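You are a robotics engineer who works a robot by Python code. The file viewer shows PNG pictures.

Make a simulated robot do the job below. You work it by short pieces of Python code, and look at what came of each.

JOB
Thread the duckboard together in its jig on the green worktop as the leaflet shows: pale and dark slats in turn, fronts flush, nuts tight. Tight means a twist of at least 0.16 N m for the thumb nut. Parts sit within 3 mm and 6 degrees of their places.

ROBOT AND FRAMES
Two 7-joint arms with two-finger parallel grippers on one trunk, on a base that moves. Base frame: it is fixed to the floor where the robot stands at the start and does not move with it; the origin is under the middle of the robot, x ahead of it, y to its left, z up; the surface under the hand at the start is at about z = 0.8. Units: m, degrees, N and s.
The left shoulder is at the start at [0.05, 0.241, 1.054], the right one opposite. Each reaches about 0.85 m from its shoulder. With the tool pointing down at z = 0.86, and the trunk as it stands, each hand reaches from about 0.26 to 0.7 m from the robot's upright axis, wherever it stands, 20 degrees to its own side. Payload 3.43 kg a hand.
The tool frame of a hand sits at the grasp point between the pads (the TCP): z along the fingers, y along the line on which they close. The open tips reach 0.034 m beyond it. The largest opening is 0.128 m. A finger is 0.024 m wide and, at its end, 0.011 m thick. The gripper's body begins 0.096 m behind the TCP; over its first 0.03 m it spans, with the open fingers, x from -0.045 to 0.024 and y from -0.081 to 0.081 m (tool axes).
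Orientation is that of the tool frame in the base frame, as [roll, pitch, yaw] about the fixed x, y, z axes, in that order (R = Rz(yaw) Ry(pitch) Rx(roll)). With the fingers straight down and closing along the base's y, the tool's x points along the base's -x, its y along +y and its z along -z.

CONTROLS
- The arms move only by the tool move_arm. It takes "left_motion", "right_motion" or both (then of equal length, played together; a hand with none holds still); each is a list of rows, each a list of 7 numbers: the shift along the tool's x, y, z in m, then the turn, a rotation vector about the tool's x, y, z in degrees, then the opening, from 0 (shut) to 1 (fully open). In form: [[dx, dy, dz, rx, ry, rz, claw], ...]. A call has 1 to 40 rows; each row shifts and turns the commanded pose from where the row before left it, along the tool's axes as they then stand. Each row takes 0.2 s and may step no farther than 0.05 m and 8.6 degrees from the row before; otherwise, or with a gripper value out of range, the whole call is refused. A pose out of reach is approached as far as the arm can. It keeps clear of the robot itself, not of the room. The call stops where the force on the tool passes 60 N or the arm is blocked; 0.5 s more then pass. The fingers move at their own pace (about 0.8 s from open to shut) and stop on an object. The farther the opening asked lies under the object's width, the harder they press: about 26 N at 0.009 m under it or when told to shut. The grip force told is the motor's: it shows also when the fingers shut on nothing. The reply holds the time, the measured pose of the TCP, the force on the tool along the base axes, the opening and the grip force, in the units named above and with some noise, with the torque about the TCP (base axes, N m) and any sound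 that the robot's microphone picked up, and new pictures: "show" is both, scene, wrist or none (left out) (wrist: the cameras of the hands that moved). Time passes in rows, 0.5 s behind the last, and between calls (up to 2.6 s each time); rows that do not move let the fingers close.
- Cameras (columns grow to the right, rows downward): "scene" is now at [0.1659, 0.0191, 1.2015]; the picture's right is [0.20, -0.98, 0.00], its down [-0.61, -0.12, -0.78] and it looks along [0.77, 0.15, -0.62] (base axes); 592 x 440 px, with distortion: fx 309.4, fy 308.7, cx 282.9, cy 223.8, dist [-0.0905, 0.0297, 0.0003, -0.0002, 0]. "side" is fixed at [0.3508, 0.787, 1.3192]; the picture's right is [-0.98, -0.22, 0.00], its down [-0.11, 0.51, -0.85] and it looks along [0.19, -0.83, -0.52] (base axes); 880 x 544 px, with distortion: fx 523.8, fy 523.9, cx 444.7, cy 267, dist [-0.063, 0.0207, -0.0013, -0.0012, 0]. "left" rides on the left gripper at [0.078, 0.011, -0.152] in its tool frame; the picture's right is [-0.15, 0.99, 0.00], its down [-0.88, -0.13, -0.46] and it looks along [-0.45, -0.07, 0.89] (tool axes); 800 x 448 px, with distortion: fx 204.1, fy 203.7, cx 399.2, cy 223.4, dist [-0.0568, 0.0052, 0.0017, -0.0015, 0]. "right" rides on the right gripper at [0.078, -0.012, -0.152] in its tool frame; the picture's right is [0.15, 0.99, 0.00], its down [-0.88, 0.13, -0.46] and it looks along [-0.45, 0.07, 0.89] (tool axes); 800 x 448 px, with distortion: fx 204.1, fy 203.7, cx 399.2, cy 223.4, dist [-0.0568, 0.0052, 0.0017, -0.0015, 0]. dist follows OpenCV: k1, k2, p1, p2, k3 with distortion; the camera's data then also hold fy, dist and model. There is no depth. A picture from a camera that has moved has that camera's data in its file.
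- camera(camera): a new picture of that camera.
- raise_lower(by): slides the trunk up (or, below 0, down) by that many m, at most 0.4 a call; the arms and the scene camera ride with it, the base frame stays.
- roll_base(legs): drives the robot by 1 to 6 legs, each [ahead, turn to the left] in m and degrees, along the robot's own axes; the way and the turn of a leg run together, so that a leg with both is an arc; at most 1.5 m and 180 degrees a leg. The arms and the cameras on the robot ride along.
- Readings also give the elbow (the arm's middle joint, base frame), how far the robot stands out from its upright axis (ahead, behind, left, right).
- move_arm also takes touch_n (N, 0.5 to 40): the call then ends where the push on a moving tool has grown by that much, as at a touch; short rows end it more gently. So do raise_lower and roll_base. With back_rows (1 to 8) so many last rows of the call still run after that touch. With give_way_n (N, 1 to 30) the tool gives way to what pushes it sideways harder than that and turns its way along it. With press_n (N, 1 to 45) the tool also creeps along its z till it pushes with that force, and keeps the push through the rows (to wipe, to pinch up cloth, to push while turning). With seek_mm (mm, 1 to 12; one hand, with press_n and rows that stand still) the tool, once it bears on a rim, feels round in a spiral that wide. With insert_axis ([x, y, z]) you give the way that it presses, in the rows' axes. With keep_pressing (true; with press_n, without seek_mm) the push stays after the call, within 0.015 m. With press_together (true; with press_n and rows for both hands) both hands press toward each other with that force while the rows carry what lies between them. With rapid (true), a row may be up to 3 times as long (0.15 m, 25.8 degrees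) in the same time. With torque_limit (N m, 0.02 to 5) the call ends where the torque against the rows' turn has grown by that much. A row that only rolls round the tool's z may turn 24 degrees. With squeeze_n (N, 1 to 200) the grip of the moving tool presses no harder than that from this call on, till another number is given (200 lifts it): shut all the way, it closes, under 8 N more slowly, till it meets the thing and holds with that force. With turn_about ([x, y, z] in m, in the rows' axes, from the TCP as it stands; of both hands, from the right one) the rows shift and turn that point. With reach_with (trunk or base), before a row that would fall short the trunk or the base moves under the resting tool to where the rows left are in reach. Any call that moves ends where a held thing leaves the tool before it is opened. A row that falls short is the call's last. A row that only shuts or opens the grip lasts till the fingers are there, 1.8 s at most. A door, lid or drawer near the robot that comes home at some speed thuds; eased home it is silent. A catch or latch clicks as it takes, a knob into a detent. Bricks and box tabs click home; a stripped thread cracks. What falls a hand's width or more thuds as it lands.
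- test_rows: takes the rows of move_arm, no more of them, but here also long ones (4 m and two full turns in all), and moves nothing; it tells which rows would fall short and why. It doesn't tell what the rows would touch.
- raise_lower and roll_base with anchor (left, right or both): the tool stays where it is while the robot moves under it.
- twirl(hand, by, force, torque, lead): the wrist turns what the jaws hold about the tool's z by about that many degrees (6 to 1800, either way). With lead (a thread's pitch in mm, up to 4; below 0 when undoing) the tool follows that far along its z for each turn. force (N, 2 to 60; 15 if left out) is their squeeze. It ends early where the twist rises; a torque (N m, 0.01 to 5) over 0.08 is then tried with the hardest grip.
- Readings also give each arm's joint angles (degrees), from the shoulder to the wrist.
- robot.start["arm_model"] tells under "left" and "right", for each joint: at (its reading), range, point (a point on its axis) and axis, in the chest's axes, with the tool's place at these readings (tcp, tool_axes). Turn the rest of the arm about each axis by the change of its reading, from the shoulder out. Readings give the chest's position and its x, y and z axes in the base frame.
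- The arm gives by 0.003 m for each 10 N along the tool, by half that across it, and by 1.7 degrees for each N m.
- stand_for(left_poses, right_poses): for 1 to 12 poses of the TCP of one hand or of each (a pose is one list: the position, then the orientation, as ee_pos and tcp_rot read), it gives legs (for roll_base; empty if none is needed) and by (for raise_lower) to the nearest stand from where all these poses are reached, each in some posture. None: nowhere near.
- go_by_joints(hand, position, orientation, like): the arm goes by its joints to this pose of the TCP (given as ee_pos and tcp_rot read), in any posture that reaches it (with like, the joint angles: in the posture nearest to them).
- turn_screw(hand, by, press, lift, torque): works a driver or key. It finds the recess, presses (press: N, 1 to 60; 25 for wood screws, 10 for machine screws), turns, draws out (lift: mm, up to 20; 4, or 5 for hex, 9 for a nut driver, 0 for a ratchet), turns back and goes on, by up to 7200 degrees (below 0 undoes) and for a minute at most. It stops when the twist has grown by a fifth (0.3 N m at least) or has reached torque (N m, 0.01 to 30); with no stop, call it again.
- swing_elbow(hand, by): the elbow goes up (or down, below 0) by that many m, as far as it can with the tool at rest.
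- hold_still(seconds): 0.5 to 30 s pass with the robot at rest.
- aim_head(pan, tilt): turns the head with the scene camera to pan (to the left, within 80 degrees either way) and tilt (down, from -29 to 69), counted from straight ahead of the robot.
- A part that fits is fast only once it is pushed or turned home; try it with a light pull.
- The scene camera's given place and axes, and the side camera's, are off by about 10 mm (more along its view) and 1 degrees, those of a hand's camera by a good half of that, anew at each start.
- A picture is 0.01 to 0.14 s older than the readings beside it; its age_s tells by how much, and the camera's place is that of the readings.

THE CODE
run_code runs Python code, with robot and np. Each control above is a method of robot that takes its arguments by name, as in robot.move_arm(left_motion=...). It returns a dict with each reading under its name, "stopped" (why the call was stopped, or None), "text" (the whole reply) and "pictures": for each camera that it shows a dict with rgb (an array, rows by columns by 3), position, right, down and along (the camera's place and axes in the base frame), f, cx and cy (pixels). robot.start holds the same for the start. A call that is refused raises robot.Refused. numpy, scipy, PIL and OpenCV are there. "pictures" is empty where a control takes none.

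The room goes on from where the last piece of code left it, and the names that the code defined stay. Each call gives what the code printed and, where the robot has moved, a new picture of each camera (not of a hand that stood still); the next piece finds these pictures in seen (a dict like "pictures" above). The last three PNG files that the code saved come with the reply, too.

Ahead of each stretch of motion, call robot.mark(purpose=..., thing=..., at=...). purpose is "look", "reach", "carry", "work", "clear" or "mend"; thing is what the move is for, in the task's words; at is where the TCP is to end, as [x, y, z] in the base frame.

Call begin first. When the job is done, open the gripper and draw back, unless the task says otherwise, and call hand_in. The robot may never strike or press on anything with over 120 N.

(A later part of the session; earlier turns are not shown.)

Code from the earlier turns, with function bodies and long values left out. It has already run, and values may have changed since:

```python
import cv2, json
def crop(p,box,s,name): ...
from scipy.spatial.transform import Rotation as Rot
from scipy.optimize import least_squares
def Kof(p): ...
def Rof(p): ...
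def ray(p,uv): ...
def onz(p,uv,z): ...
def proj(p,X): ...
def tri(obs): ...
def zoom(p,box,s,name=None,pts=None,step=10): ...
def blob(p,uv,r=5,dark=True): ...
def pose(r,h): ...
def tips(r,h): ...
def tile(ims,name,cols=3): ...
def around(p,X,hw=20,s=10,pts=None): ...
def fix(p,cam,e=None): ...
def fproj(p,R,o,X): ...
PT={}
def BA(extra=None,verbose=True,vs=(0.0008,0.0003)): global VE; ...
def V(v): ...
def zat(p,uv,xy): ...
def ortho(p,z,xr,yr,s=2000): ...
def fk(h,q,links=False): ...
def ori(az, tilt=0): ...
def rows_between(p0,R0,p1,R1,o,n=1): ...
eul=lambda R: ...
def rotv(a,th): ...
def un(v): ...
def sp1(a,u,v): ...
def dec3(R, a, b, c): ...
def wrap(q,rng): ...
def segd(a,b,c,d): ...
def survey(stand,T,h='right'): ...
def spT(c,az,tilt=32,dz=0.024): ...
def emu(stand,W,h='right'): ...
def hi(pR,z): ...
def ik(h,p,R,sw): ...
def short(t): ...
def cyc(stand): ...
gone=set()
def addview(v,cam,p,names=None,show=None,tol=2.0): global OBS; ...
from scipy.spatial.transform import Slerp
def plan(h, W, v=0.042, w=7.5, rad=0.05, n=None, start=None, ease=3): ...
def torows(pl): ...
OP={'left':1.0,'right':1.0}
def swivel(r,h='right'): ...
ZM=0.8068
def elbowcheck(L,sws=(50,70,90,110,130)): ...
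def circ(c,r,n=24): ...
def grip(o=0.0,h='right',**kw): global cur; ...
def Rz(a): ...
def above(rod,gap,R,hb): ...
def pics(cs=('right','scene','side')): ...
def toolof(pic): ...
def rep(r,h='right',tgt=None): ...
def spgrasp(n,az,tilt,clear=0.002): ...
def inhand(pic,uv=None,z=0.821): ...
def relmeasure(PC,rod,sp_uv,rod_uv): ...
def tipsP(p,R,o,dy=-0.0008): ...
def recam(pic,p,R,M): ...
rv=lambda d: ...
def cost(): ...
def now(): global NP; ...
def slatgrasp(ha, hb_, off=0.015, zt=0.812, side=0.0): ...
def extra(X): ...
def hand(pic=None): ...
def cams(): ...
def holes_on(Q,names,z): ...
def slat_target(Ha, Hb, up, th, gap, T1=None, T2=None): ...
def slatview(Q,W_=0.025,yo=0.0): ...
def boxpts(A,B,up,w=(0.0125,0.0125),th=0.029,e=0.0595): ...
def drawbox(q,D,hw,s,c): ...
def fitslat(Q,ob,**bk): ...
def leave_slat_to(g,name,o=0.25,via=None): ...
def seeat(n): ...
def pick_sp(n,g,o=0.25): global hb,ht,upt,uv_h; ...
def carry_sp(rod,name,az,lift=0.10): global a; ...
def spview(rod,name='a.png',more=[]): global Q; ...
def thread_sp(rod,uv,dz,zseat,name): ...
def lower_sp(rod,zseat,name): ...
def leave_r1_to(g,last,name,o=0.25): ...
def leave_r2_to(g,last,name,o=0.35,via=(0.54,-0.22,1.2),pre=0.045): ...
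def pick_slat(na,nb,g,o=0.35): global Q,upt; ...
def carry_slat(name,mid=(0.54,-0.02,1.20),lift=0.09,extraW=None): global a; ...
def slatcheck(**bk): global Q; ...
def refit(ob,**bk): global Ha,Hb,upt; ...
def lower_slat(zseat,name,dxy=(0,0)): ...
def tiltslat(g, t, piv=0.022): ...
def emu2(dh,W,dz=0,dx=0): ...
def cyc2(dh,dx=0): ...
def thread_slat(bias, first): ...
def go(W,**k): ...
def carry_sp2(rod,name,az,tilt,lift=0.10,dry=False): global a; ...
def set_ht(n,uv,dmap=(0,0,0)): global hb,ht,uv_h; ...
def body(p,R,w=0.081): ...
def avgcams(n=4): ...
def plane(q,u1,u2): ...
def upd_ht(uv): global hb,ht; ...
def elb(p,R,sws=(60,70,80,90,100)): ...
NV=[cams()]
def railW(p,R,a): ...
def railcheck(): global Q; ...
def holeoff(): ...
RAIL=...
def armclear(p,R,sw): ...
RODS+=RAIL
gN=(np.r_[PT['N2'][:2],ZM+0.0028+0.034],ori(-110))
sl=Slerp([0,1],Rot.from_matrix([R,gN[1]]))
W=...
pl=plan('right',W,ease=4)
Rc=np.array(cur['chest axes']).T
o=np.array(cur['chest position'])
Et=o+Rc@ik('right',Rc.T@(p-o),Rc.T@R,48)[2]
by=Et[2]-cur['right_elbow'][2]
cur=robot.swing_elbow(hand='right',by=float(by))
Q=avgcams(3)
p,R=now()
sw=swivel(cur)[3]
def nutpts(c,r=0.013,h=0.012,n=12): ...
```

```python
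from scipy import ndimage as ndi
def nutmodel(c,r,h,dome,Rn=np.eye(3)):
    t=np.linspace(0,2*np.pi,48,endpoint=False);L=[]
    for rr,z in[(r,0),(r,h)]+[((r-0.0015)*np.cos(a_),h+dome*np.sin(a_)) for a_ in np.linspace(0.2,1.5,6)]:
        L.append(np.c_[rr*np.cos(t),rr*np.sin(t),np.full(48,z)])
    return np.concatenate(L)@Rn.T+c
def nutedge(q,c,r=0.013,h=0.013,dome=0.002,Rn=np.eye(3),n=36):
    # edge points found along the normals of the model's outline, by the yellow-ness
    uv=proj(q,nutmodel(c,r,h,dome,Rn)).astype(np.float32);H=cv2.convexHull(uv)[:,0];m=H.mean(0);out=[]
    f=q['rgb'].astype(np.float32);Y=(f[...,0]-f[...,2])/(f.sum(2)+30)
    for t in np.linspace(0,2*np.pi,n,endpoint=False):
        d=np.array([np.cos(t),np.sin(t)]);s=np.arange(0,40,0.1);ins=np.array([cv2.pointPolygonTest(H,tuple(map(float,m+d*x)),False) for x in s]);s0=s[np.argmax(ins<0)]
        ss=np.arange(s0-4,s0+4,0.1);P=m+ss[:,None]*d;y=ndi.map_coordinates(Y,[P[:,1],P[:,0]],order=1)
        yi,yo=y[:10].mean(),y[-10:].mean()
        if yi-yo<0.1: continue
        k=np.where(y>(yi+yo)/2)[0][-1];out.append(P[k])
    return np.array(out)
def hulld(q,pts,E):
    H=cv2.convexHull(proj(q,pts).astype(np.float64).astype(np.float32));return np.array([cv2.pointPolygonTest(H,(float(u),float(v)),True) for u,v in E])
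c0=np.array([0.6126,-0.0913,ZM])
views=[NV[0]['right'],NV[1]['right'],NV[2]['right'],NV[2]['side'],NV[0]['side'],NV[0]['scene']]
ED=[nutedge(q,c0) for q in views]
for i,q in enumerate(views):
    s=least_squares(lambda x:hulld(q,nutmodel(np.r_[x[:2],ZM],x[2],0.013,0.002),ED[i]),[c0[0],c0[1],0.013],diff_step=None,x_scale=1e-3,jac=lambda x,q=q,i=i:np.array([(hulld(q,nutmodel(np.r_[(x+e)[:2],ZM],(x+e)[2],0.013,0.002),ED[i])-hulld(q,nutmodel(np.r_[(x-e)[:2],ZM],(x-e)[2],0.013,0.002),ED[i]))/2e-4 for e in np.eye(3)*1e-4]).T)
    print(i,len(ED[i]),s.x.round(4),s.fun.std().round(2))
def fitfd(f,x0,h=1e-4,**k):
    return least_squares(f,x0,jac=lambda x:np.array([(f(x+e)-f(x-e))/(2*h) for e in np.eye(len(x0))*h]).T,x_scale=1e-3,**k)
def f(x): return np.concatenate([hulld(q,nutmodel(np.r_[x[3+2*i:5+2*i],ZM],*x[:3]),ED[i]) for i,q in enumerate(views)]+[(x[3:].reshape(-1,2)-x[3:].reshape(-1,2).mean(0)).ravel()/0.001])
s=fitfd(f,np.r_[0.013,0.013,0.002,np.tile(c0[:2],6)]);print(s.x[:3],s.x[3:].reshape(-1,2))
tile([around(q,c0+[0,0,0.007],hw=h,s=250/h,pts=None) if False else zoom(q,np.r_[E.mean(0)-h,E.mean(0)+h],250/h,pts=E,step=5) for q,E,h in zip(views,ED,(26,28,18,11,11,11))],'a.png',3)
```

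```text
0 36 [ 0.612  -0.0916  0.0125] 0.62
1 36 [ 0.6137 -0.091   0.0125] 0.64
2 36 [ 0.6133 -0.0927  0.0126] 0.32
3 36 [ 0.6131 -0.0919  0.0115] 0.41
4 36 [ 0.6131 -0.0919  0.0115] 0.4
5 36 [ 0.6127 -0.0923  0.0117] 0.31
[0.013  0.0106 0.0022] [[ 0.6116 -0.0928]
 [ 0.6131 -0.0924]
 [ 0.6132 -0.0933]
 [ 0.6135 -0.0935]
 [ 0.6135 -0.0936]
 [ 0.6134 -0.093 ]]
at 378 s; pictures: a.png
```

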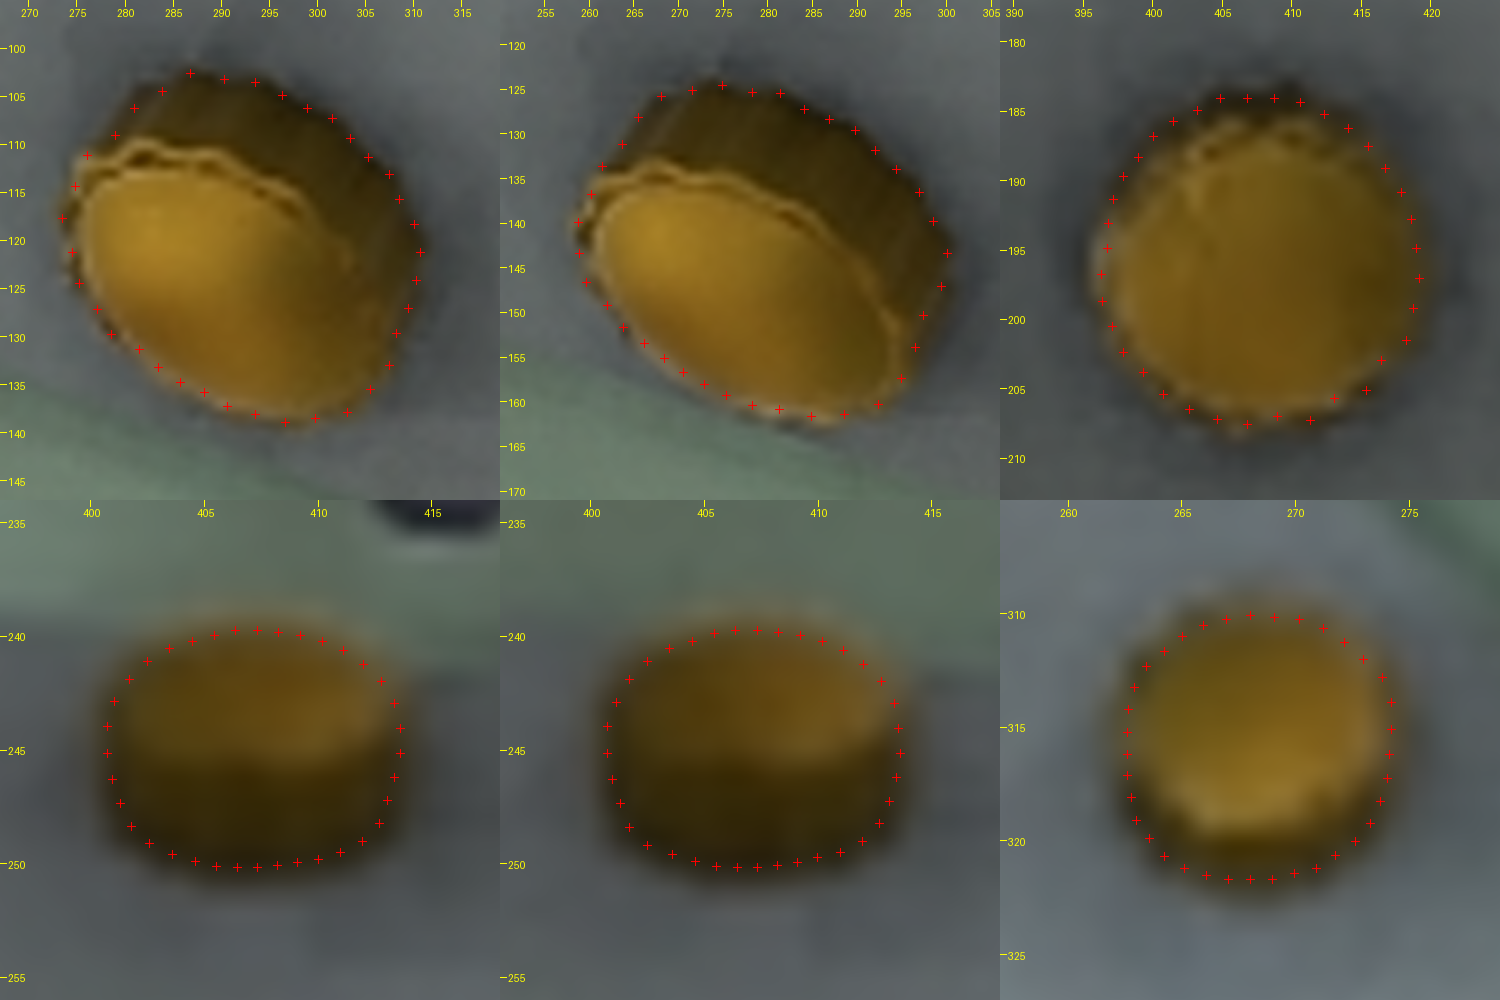

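```python
PT['N2']=np.array([0.6132,-0.0928,0.813]);gN=(np.r_[PT['N2'][:2],0.843],ori(-110))
p,R=now();Rc=np.array(cur['chest axes']).T;o=np.array(cur['chest position'])
Et=o+Rc@ik('right',Rc.T@(p-o),Rc.T@R,44)[2];by=Et[2]-cur['right_elbow'][2];print(by)
cur=robot.swing_elbow(hand='right',by=float(by));rep(cur)
go([(gN[0]+[0,0,0.022],gN[1],0.33,0.008),(gN[0],gN[1],0.33)],v=0.011,ease=2,minclear=0.0)
p,R=now();sw=swivel(cur)[3];print('clear now',armclear(p,R,sw))
Q=avgcams(2);q=Q['right'];c0=np.r_[PT['N2'][:2],ZM];E=nutedge(q,c0,h=0.012)
s=fitfd(lambda x:hulld(q,nutmodel(np.r_[x[:2],ZM],x[2],0.012,0.002),E),np.r_[c0[:2],0.013]);print(s.x,len(E),'tool',R.T@(np.r_[s.x[:2],ZM]-p)*1e3)
tile([zoom(q,np.r_[E.mean(0)-28,E.mean(0)+28],10,pts=E,step=5),around(Q['side'],p-[0,0,0.025],hw=20,s=14,pts=[p-[0,0,0.034]])],'a.png',2)
```

```text
0.04282414974552462
t379.2 None p[ 0.6127 -0.0879  0.8853] F[0.2, 0.4, 0.2] T[0.01, 0.0, -0.02] open 0.0427 grip 0 q[ 107   28 -140   81  -63   53  -44] E[ 0.381 -0.18   1.291] sw 48 
t380.6 None p[ 0.6116 -0.0929  0.8438] F[-0.2, 0.1, -0.1] T[0.0, 0.03, 0.02] open 0.0427 grip 0 q[  98   30 -134   77  -71   54  -43] E[ 0.383 -0.188  1.249] sw 53 err mm [-1.6 -0.1  0.8] deg [0.03 0.09 0.1 ] 
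clear now 0.08
[ 0.6122 -0.0933  0.0129] 36 tool [-0.136   0.7754 36.9987]
at 381 s; pictures: scene, right, side, a.png
```

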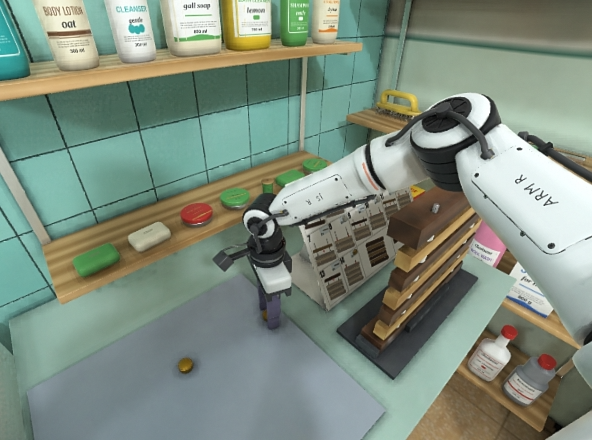

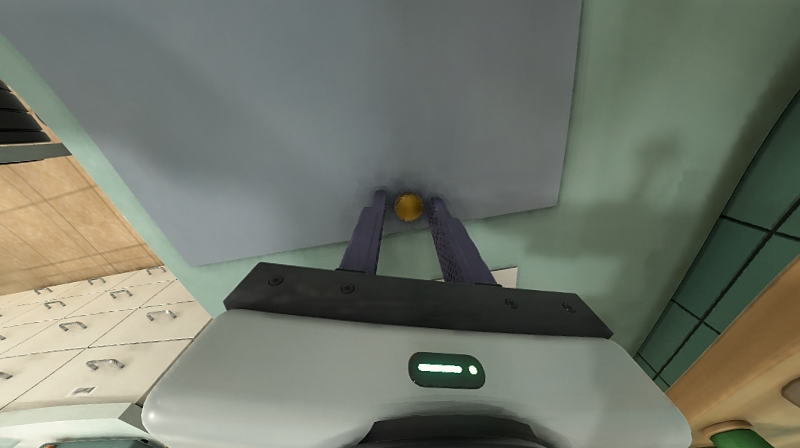

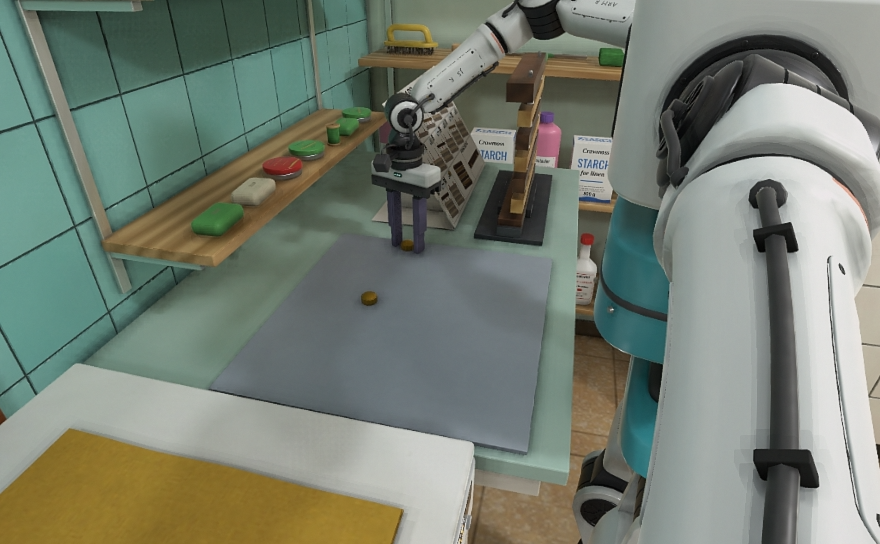

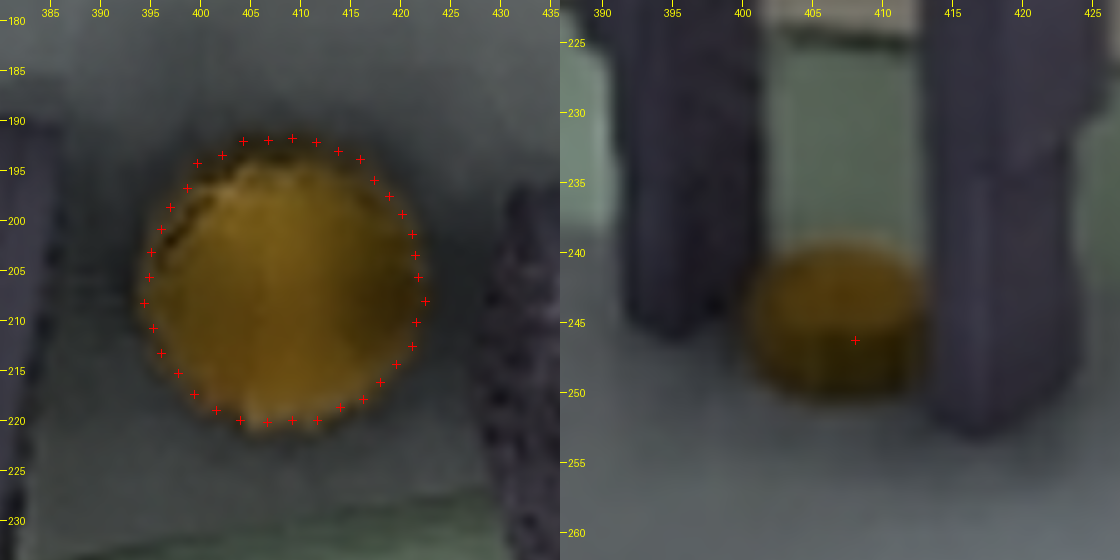

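```python
grip(0.0);assert 0.022<cur['right_opening']<0.028
def nutintool(c0t):
    global Q
    Q=avgcams(3);q=Q['right'];p,R=now();Rn=R@np.diag([-1,1,-1.]);E=nutedge(q,p+R@c0t,h=0.012,Rn=Rn)
    s=fitfd(lambda x:hulld(q,nutmodel(p+R@np.r_[x[:2],c0t[2]],x[2],0.012,0.002,Rn),E),np.r_[c0t[:2],0.013],loss='soft_l1',f_scale=0.4)
    print('nut in tool mm',(s.x*1e3).round(2),len(E),s.fun.std().round(2));return np.r_[s.x[:2],c0t[2]],zoom(q,np.r_[E.mean(0)-28,E.mean(0)+28],10,pts=E,step=5)
p,R=now();hn,im=nutintool(np.array([0,0,p[2]-ZM]));gone.add('N2')
Rp=ori(-72);a=(PT['R2t']+[0,0,0.056]-Rp@hn,Rp);sl=Slerp([0,1],Rot.from_matrix([R,Rp]))
W=[(p+[0,0.004,0.16],R,0,0.07),((0.55,-0.15,1.21),sl(0.4).as_matrix(),0,0.1),((0.43,-0.42,1.235),Rp,0,0.05),(a[0],Rp,0)]
robot.mark(purpose='carry',thing='first thumb nut',at=list(PT['R2t']-Rp@hn))
go(W,ease=4,hold=2,minclear=0.0)
hn2,im2=nutintool(hn);p,R=now()
print('pred bottom-rod',((p+R@hn2-PT['R2t'])*1e3).round(1),'rod uv',proj(Q['right'],PT['R2t']))
tile([im,around(Q['right'],PT['R2t'],hw=20,s=14,pts=np.r_[circ(PT['R2t'],0.003,8),[PT['R2t']]]),im2],'a.png',3)
```

```text
t381.5 None p[ 0.6117 -0.0932  0.844 ] F[-0.1, 0.2, -0.8] T[-0.01, 0.04, 0.01] open 0.0259 grip 26 q[  98   30 -134   77  -71   54  -43] E[ 0.385 -0.188  1.251] sw 53 
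nut in tool mm [-0.11  0.2  12.62] 36 0.35
t386.2 None p[ 0.4044 -0.4937  1.2233] F[-0.3, -0.7, -1.2] T[-0.02, -0.01, -0.05] open 0.0253 grip 26 q[ 129   53 -120   15  -87  113 -161] E[ 0.257 -0.261  1.343] sw 94 err mm [ 0.8 -1.1 -2.1] deg [ 0.22  0.28 -0.2 ] 
nut in tool mm [-0.1   0.42 12.35] 33 0.96
pred bottom-rod [ 0.8 -0.9 53.9] rod uv [405.9457 186.67  ]
at 386 s; pictures: scene, right, side, a.png
```

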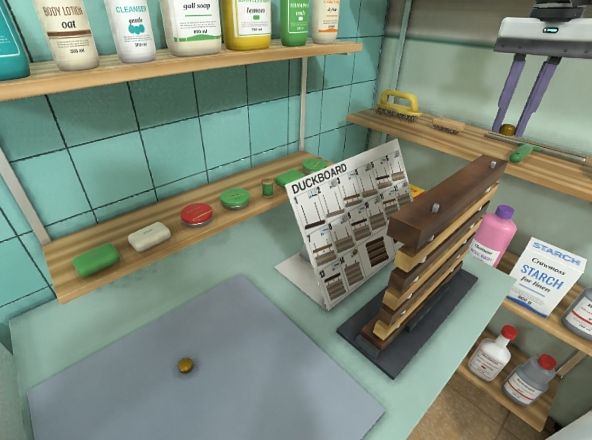

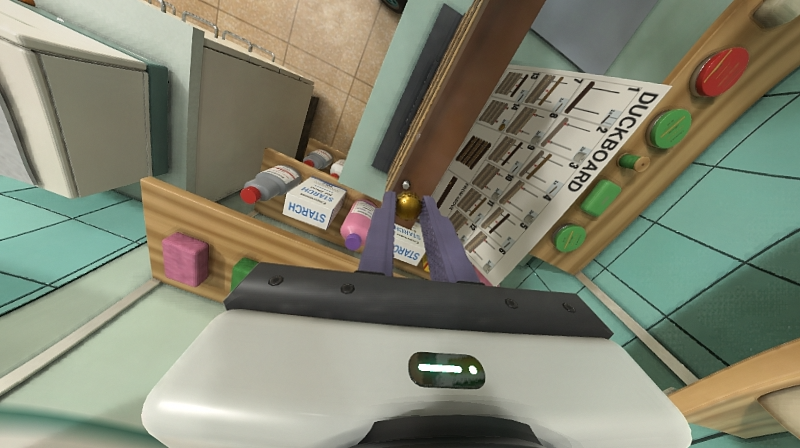

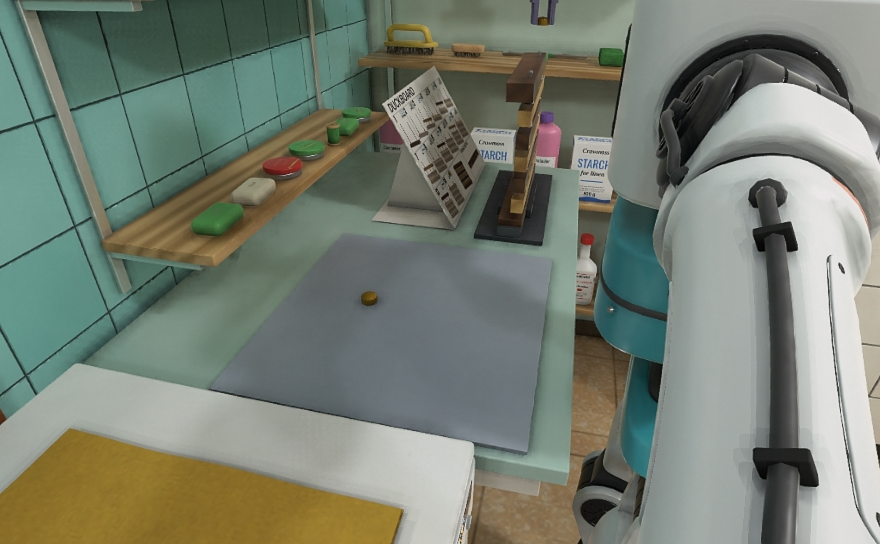

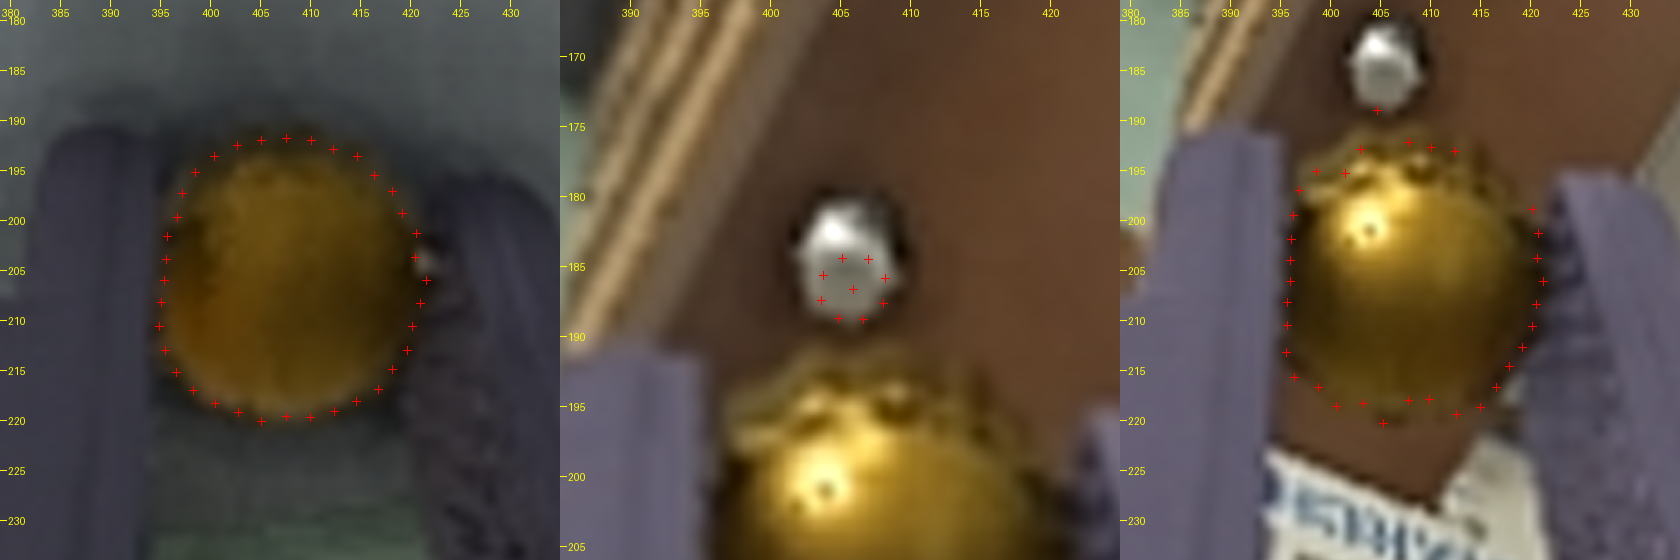

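```python
X=onz(Q['right'],np.array([405.5,186.1]),PT['R2t'][2]);print(X,(X-PT['R2t'])*1e3)
hn=np.array([-0.0001,0.0002,hn[2]]);RT=np.r_[(0.7*X+0.3*PT['R2t'])[:2],PT['R2t'][2]]
go([(RT+[0,0,0.004]-Rp@hn,Rp,0)],v=0.012,ease=3,hold=1,minclear=0)
def nutview(rod):
    global Q
    Q=avgcams(4);p,R=now();b=p+R@hn;print('pred bottom-RT',((b-RT)*1e3).round(1))
    pts=np.r_[circ(b,0.013,12),circ(b+[0,0,0.012],0.013,12),[PT[rod]],[PT[rod]-[0,0,0.012]]]
    tile([around(Q[c],b,hw=h,s=380/h,pts=pts) for c,h in(('scene',20),('side',15))],'a.png',2)
nutview('R2t')
```

```text
[ 0.403  -0.4922  1.1322] [-0.8277  0.4204  0.    ]
t388.0 None p[ 0.4045 -0.4919  1.174 ] F[0.7, -0.6, -1.5] T[-0.01, 0.0, -0.02] open 0.0253 grip 26 q[ 131   65 -119   38  -87  108 -150] E[ 0.203 -0.29   1.314] sw 94 err mm [1.5 0.4 0.6] deg [ 0.13 -0.06 -0.1 ] 
pred bottom-RT [1.5 0.5 4.6]
at 388 s; pictures: scene, right, side, a.png
```

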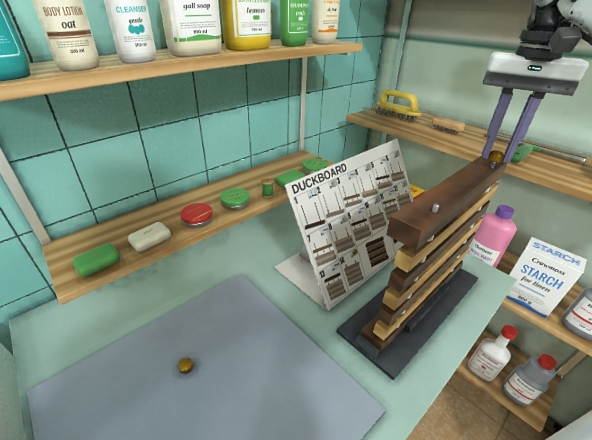

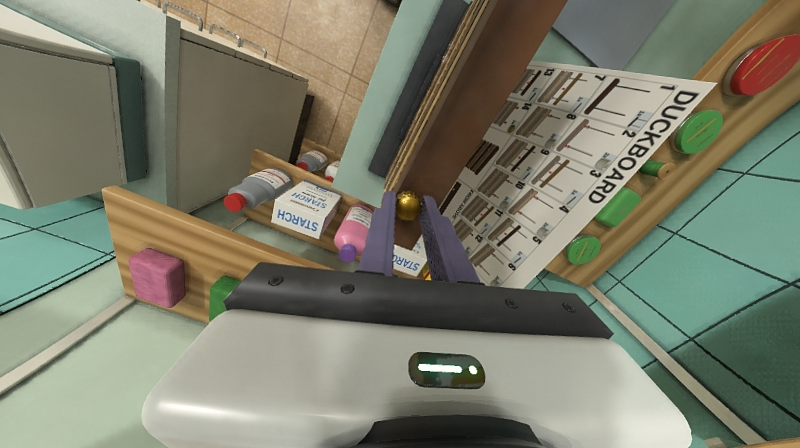

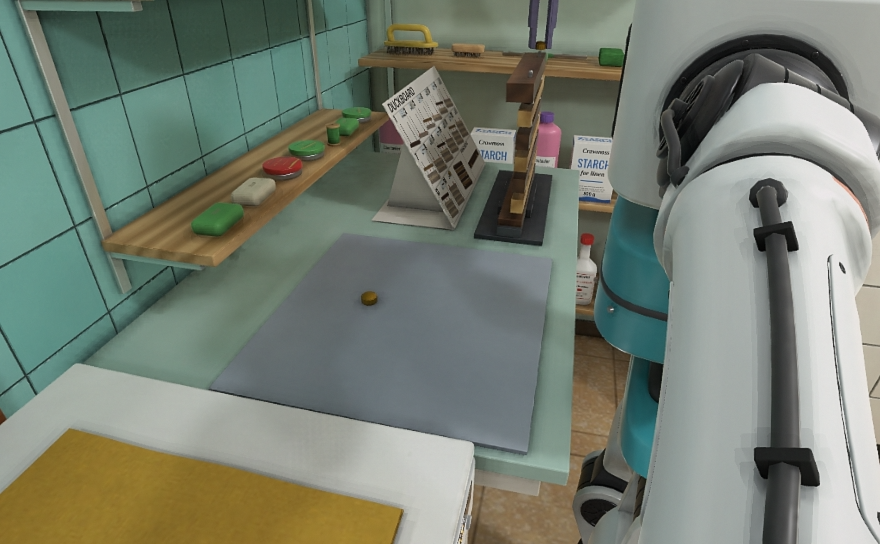

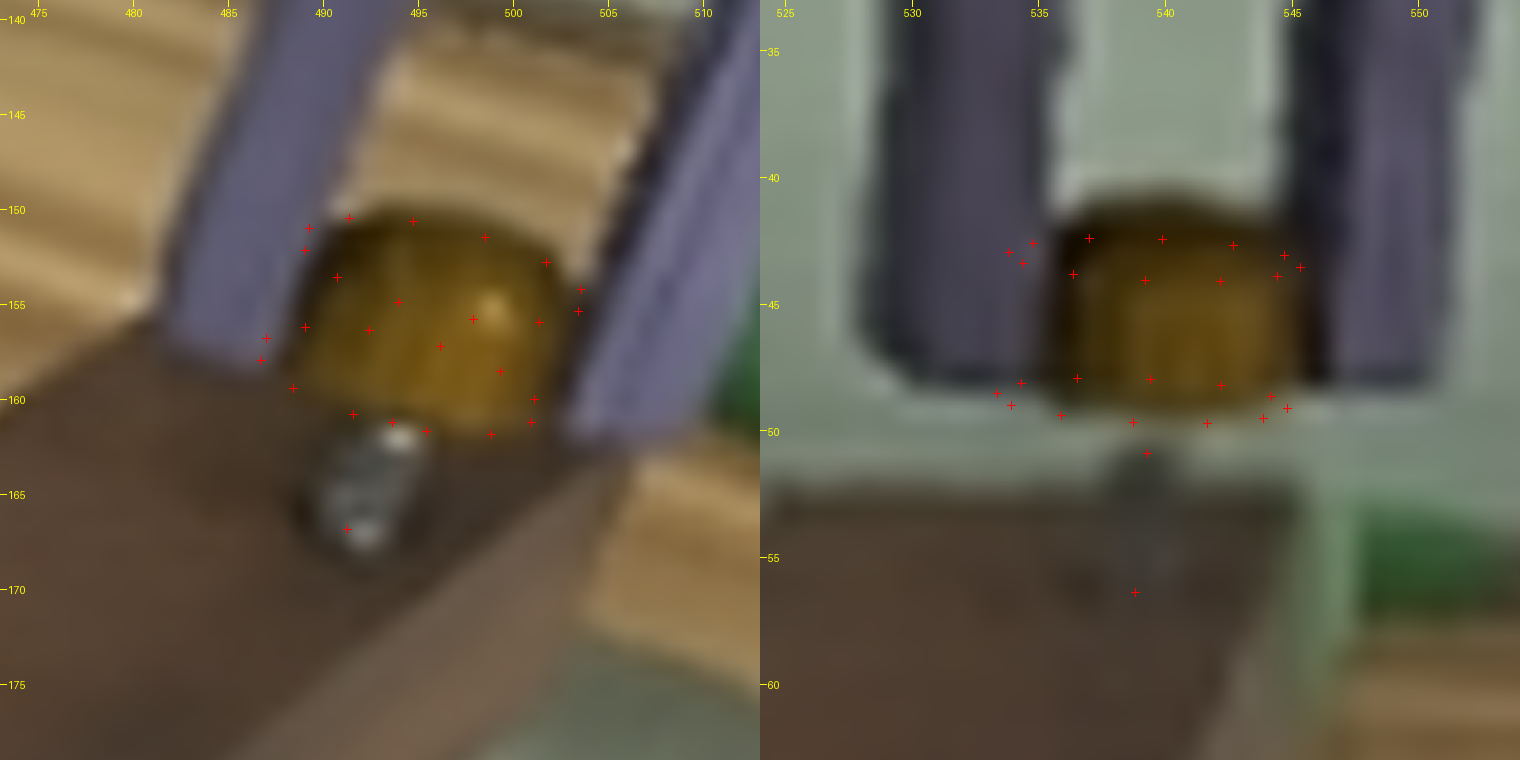

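```python
p,R=now()
go([(p+[0,-0.0003,-0.014],R,0)],v=0.001,ease=1,minclear=0,kw=dict(touch_n=4))
nutview('R2t')
```

```text
t390.5 stopped in row 10 (right hand): the force on the tool changed by as much as was asked; the commanded pose now lies on the row's line, as far along as the tool got p[ 0.4041 -0.4915  1.1673] F[-0.5, -1.0, 0.4] T[-0.03, 0.02, 0.0] open 0.0253 grip 26 q[ 131   66 -119   39  -87  108 -149] E[ 0.202 -0.291  1.314] sw 92 err mm [-0.4  0.7  7.3] deg [-0.1  -0.03  0.1 ] ["stopped in row 10 (right hand): the force on the tool changed by as much as was asked; the commanded pose now lies on the row's line, as far along as the tool got"]
pred bottom-RT [ 1.1  0.9 -2.1]
at 390 s; pictures: scene, right, side, a.png
```

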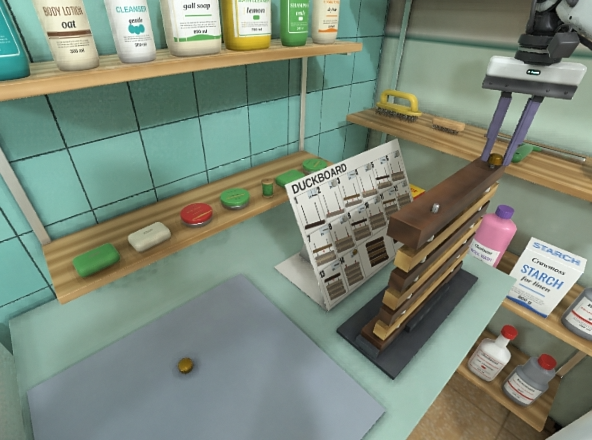

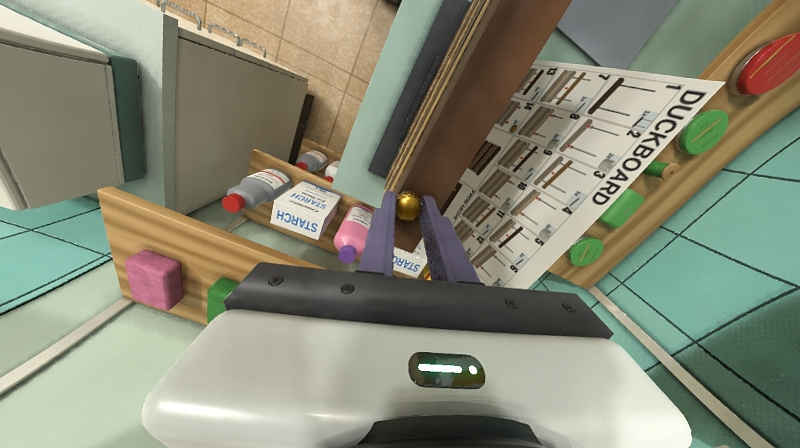

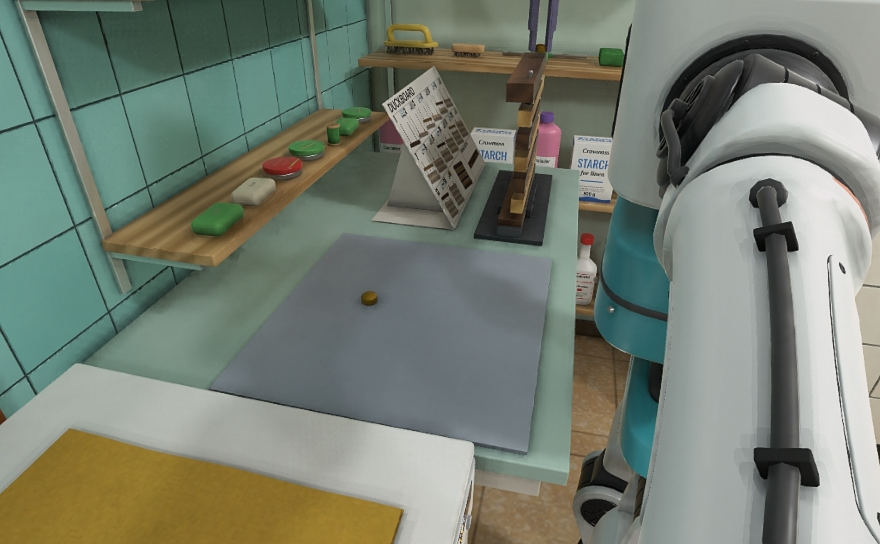

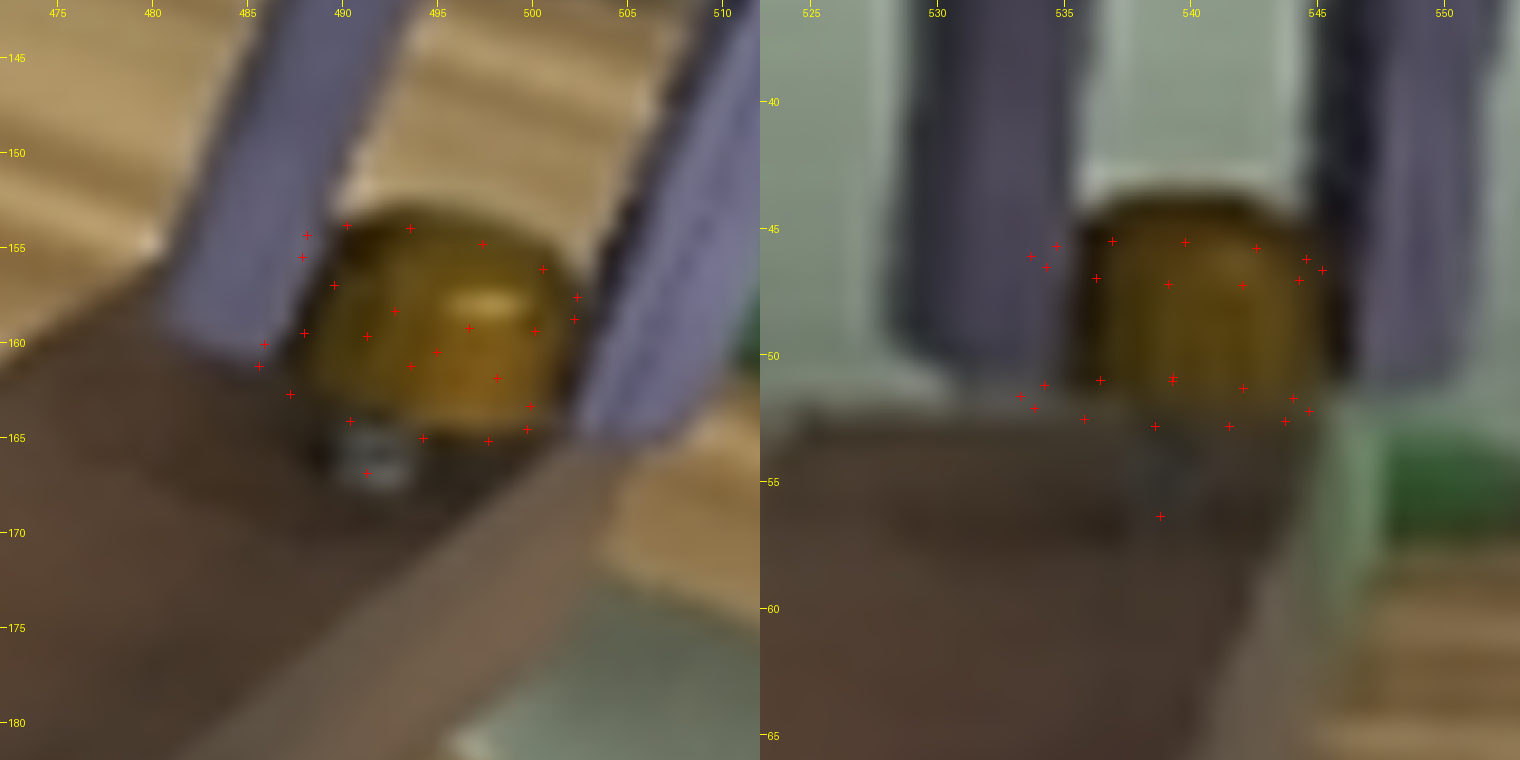

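```python
rows=[[0,0,0,0,0,d,0] for d in [8,15]+[20]*13+[12,5]]
print(sum(r[5] for r in rows),robot.test_rows(right_motion=rows)['text'][:200])
p0,R0=now()
robot.mark(purpose='work',thing='first thumb nut',at=list(p0-[0,0,0.01]))
cur=robot.move_arm(right_motion=rows,press_n=5,torque_limit=0.2,show='none');rep(cur)
p,R=now();print('moved mm',((p-p0)*1e3).round(1))
nutview('R2t')
```

```text
300 every row is in reach
t394.3 None p[ 0.4038 -0.4916  1.1621] F[-0.3, -4.5, 5.2] T[0.09, 0.05, 0.03] open 0.0249 grip 26 q[ 124   68 -106   41  -95  110  152] E[ 0.204 -0.29   1.296] sw 102 
moved mm [-0.3 -0.1 -5.2]
pred bottom-RT [ 0.6  0.8 -7.3]
at 394 s; pictures: scene, right, side, a.png
```

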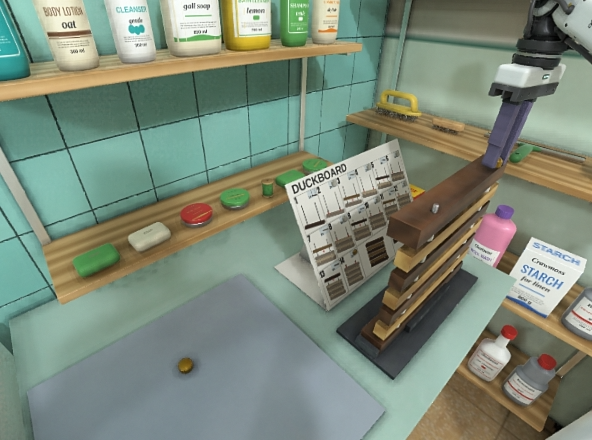

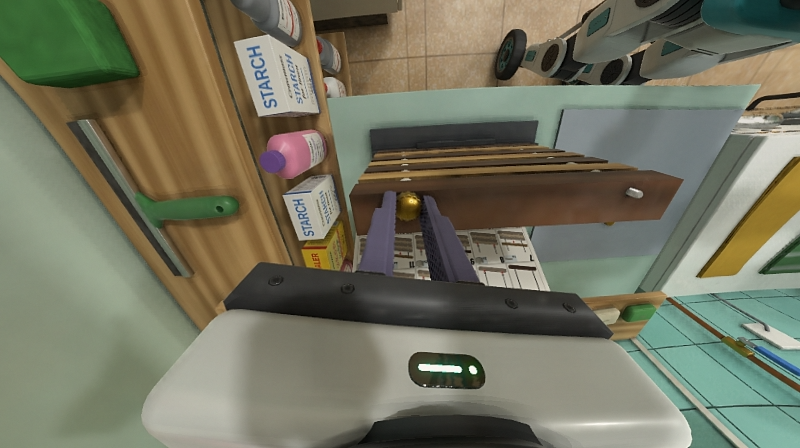

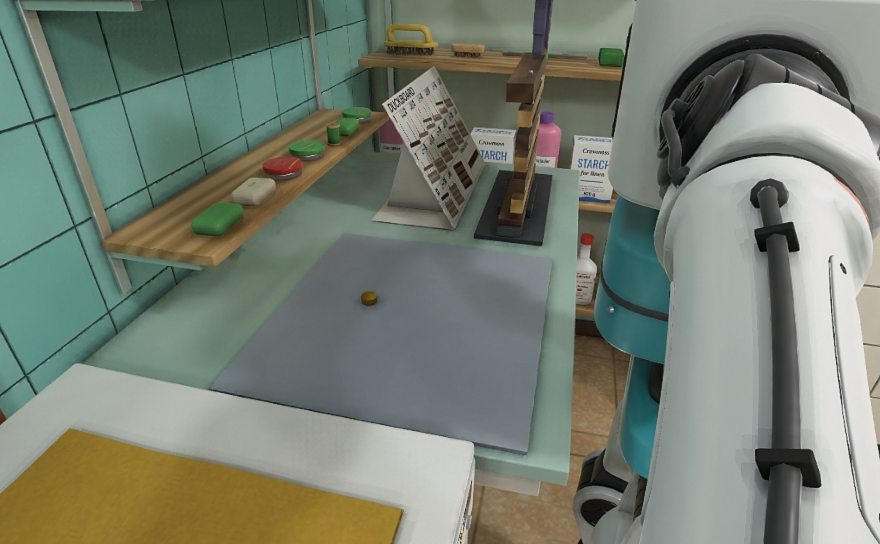

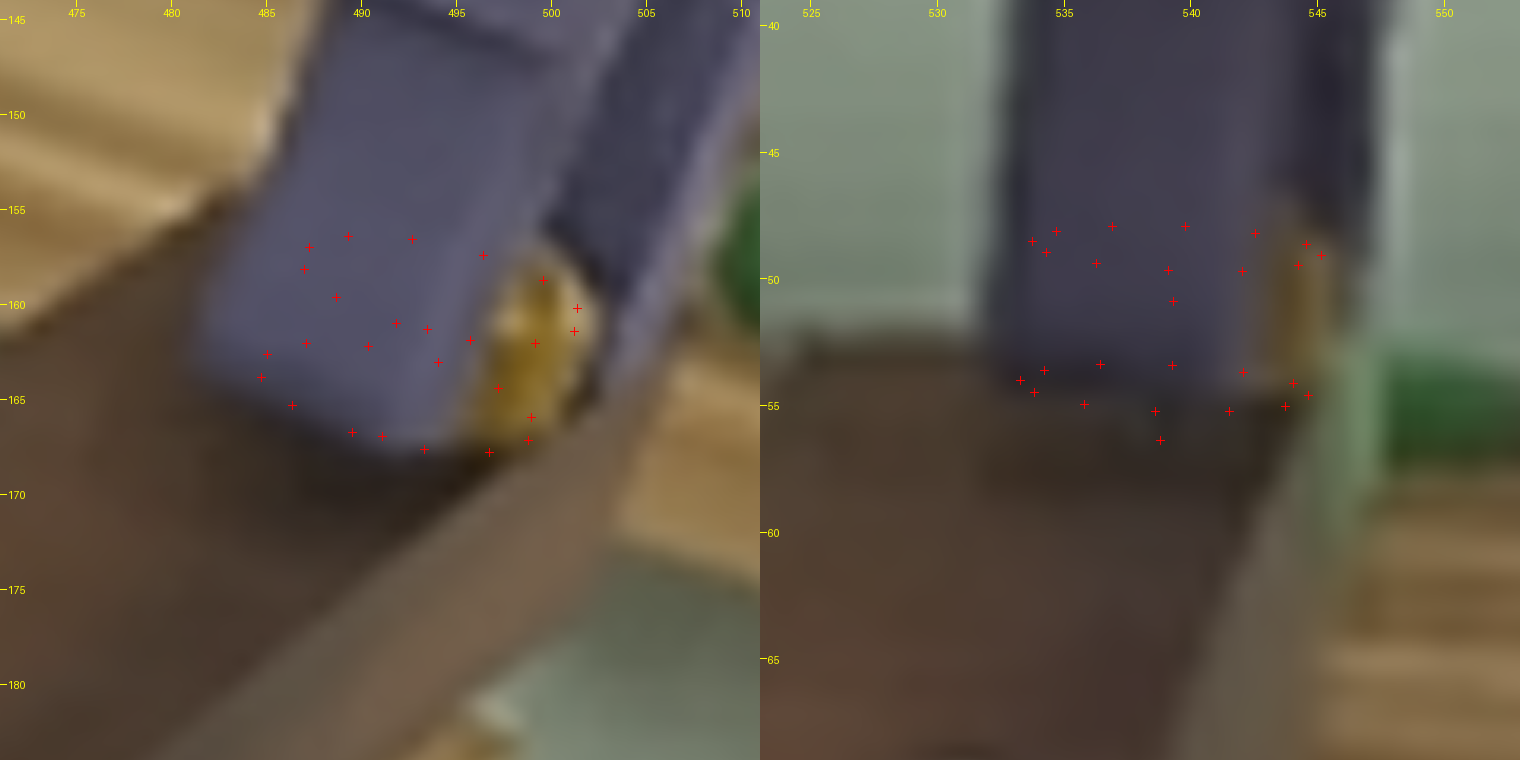

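```python
q=Q['right'];p,R=now();Rn=R@np.diag([-1,1,-1.])
pts=np.r_[circ(p+R@hn,0.013,12),circ(p+R@hn+[0,0,0.012],0.013,12)]
box=(380,178,436,234)
i3=zoom(q,box,10,pts=proj(q,pts),step=5)
tile([im,im2,i3],'a.png',3)
print(p+R@hn,cur['text'])
print(tri([(q,blob(q,proj(q,PT['R1t']),5,dark=False)),(Q['scene'],proj(Q['scene'],PT['R1t']))]))
tile([around(q,PT['R1t'],hw=20,s=14,pts=[PT['R1t'],np.r_[PT['R1t'][:2],1.1195]]),around(Q['side'],PT['R1t']-[0,0,0.03],hw=32,s=8.75,pts=[PT['R1t']])],'b.png',2)
```

```text
[ 0.4039 -0.4916  1.1249] time: 394.3
left_ee_pos: [0.1327, 0.7417, 0.6782]
left_tcp_rot: [179.9, 0.1, -144.7]
left_ft_force: [-0.2, 1.1, -0.9]
left_ft_torque: [0.01, 0.0, 0.0]
left_opening: 0.1279
left_gripper_force: 0.0
left_joint angles: [21.1, 82.1, -140.2, 100.9, 121.2, 34.2, 16.5]
left_elbow: [0.2893, 0.775, 1.1708]
right_ee_pos: [0.4038, -0.4916, 1.1621]
right_tcp_rot: [-179.7, 0.0, 167.8]
right_ft_force: [-0.3, -4.5, 5.2]
right_ft_torque: [0.09, 0.05, 0.03]
right_opening: 0.0249
right_gripper_force: 26.0
right_joint angles: [124.4, 68.0, -105.7, 40.7, -94.8, 109.9, 151.9]
right_elbow: [0.2039, -0.2897, 1.2963]
right joints allow a turn about the tool's z of: [20.0, -320.0]
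trunk travel left (down, up): [-0.397, 0.004]
robot x, y, heading: [0.1358, 0.2492, -10.2]
stands out: [0.445, 0.28, 0.605, 0.745]
chest position: [0.135, 0.2496, 1.225]
chest axes: [[0.9834, -0.1814, 0.0004], [0.1814, 0.9834, 0.0001], [-0.0004, 0.0, 1.0]]
head pan, tilt: [-31.9, 36.0]
(array([ 0.406 , -0.2529,  1.1316]), [array([0.1, 0.8]), array([0.4, 0.4])])
at 394 s; pictures: a.png, b.png
```

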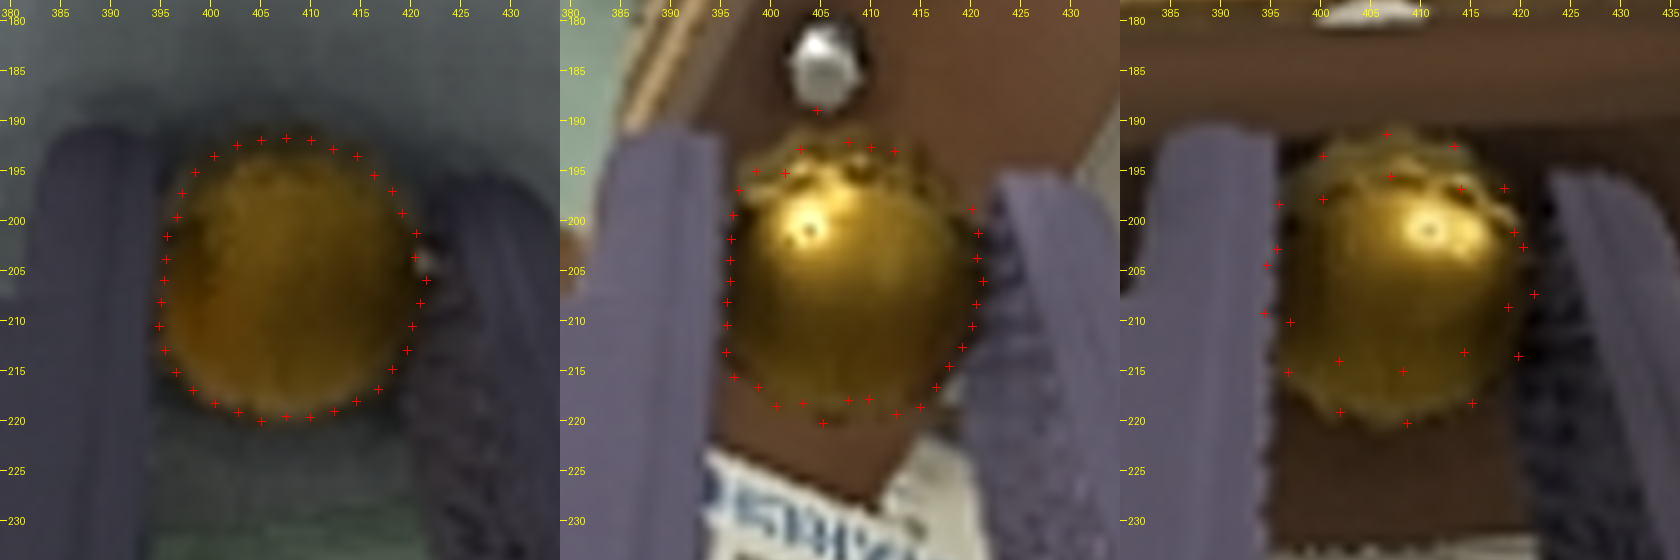

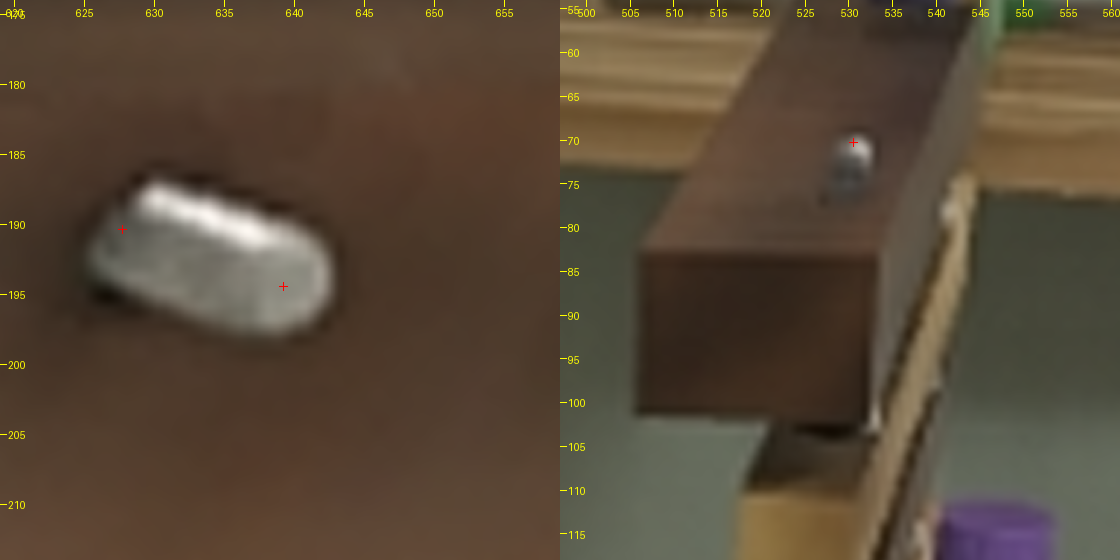

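```python
p0,R0=now()
cur=robot.twirl(hand='right',by=720,force=15,torque=0.25,lead=1.25);OP['right']=cur['right_opening']/0.128;rep(cur)
p,R=now();print('moved mm',((p-p0)*1e3).round(1))
def nutlook():
    global Q
    Q=avgcams(4);p,R=now();b=p+R@hn
    pts=np.r_[circ(b,0.013,12),circ(b+[0,0,0.012],0.013,12),[np.r_[b[:2],1.1195]]]
    tile([around(Q[c],b+[0,0,0.004],hw=h,s=280/h,pts=pts) for c,h in(('right',28),('scene',20),('side',15))],'a.png',3);print('pred bottom',b)
nutlook()
```

```text
t456.6 None p[ 0.4064 -0.4937  1.1602] F[-0.3, 0.1, 0.1] T[0.01, -0.01, -0.03] open 0.0392 grip 0 q[ 108   67  -75   38 -112  116  172] E[ 0.218 -0.293  1.276] sw 118 ['fingers rolled: 559.0', 'strokes: 8']
moved mm [ 2.6 -2.1 -1.9]
pred bottom [ 0.4063 -0.4934  1.123 ]
at 457 s; pictures: scene, right, side, a.png
```

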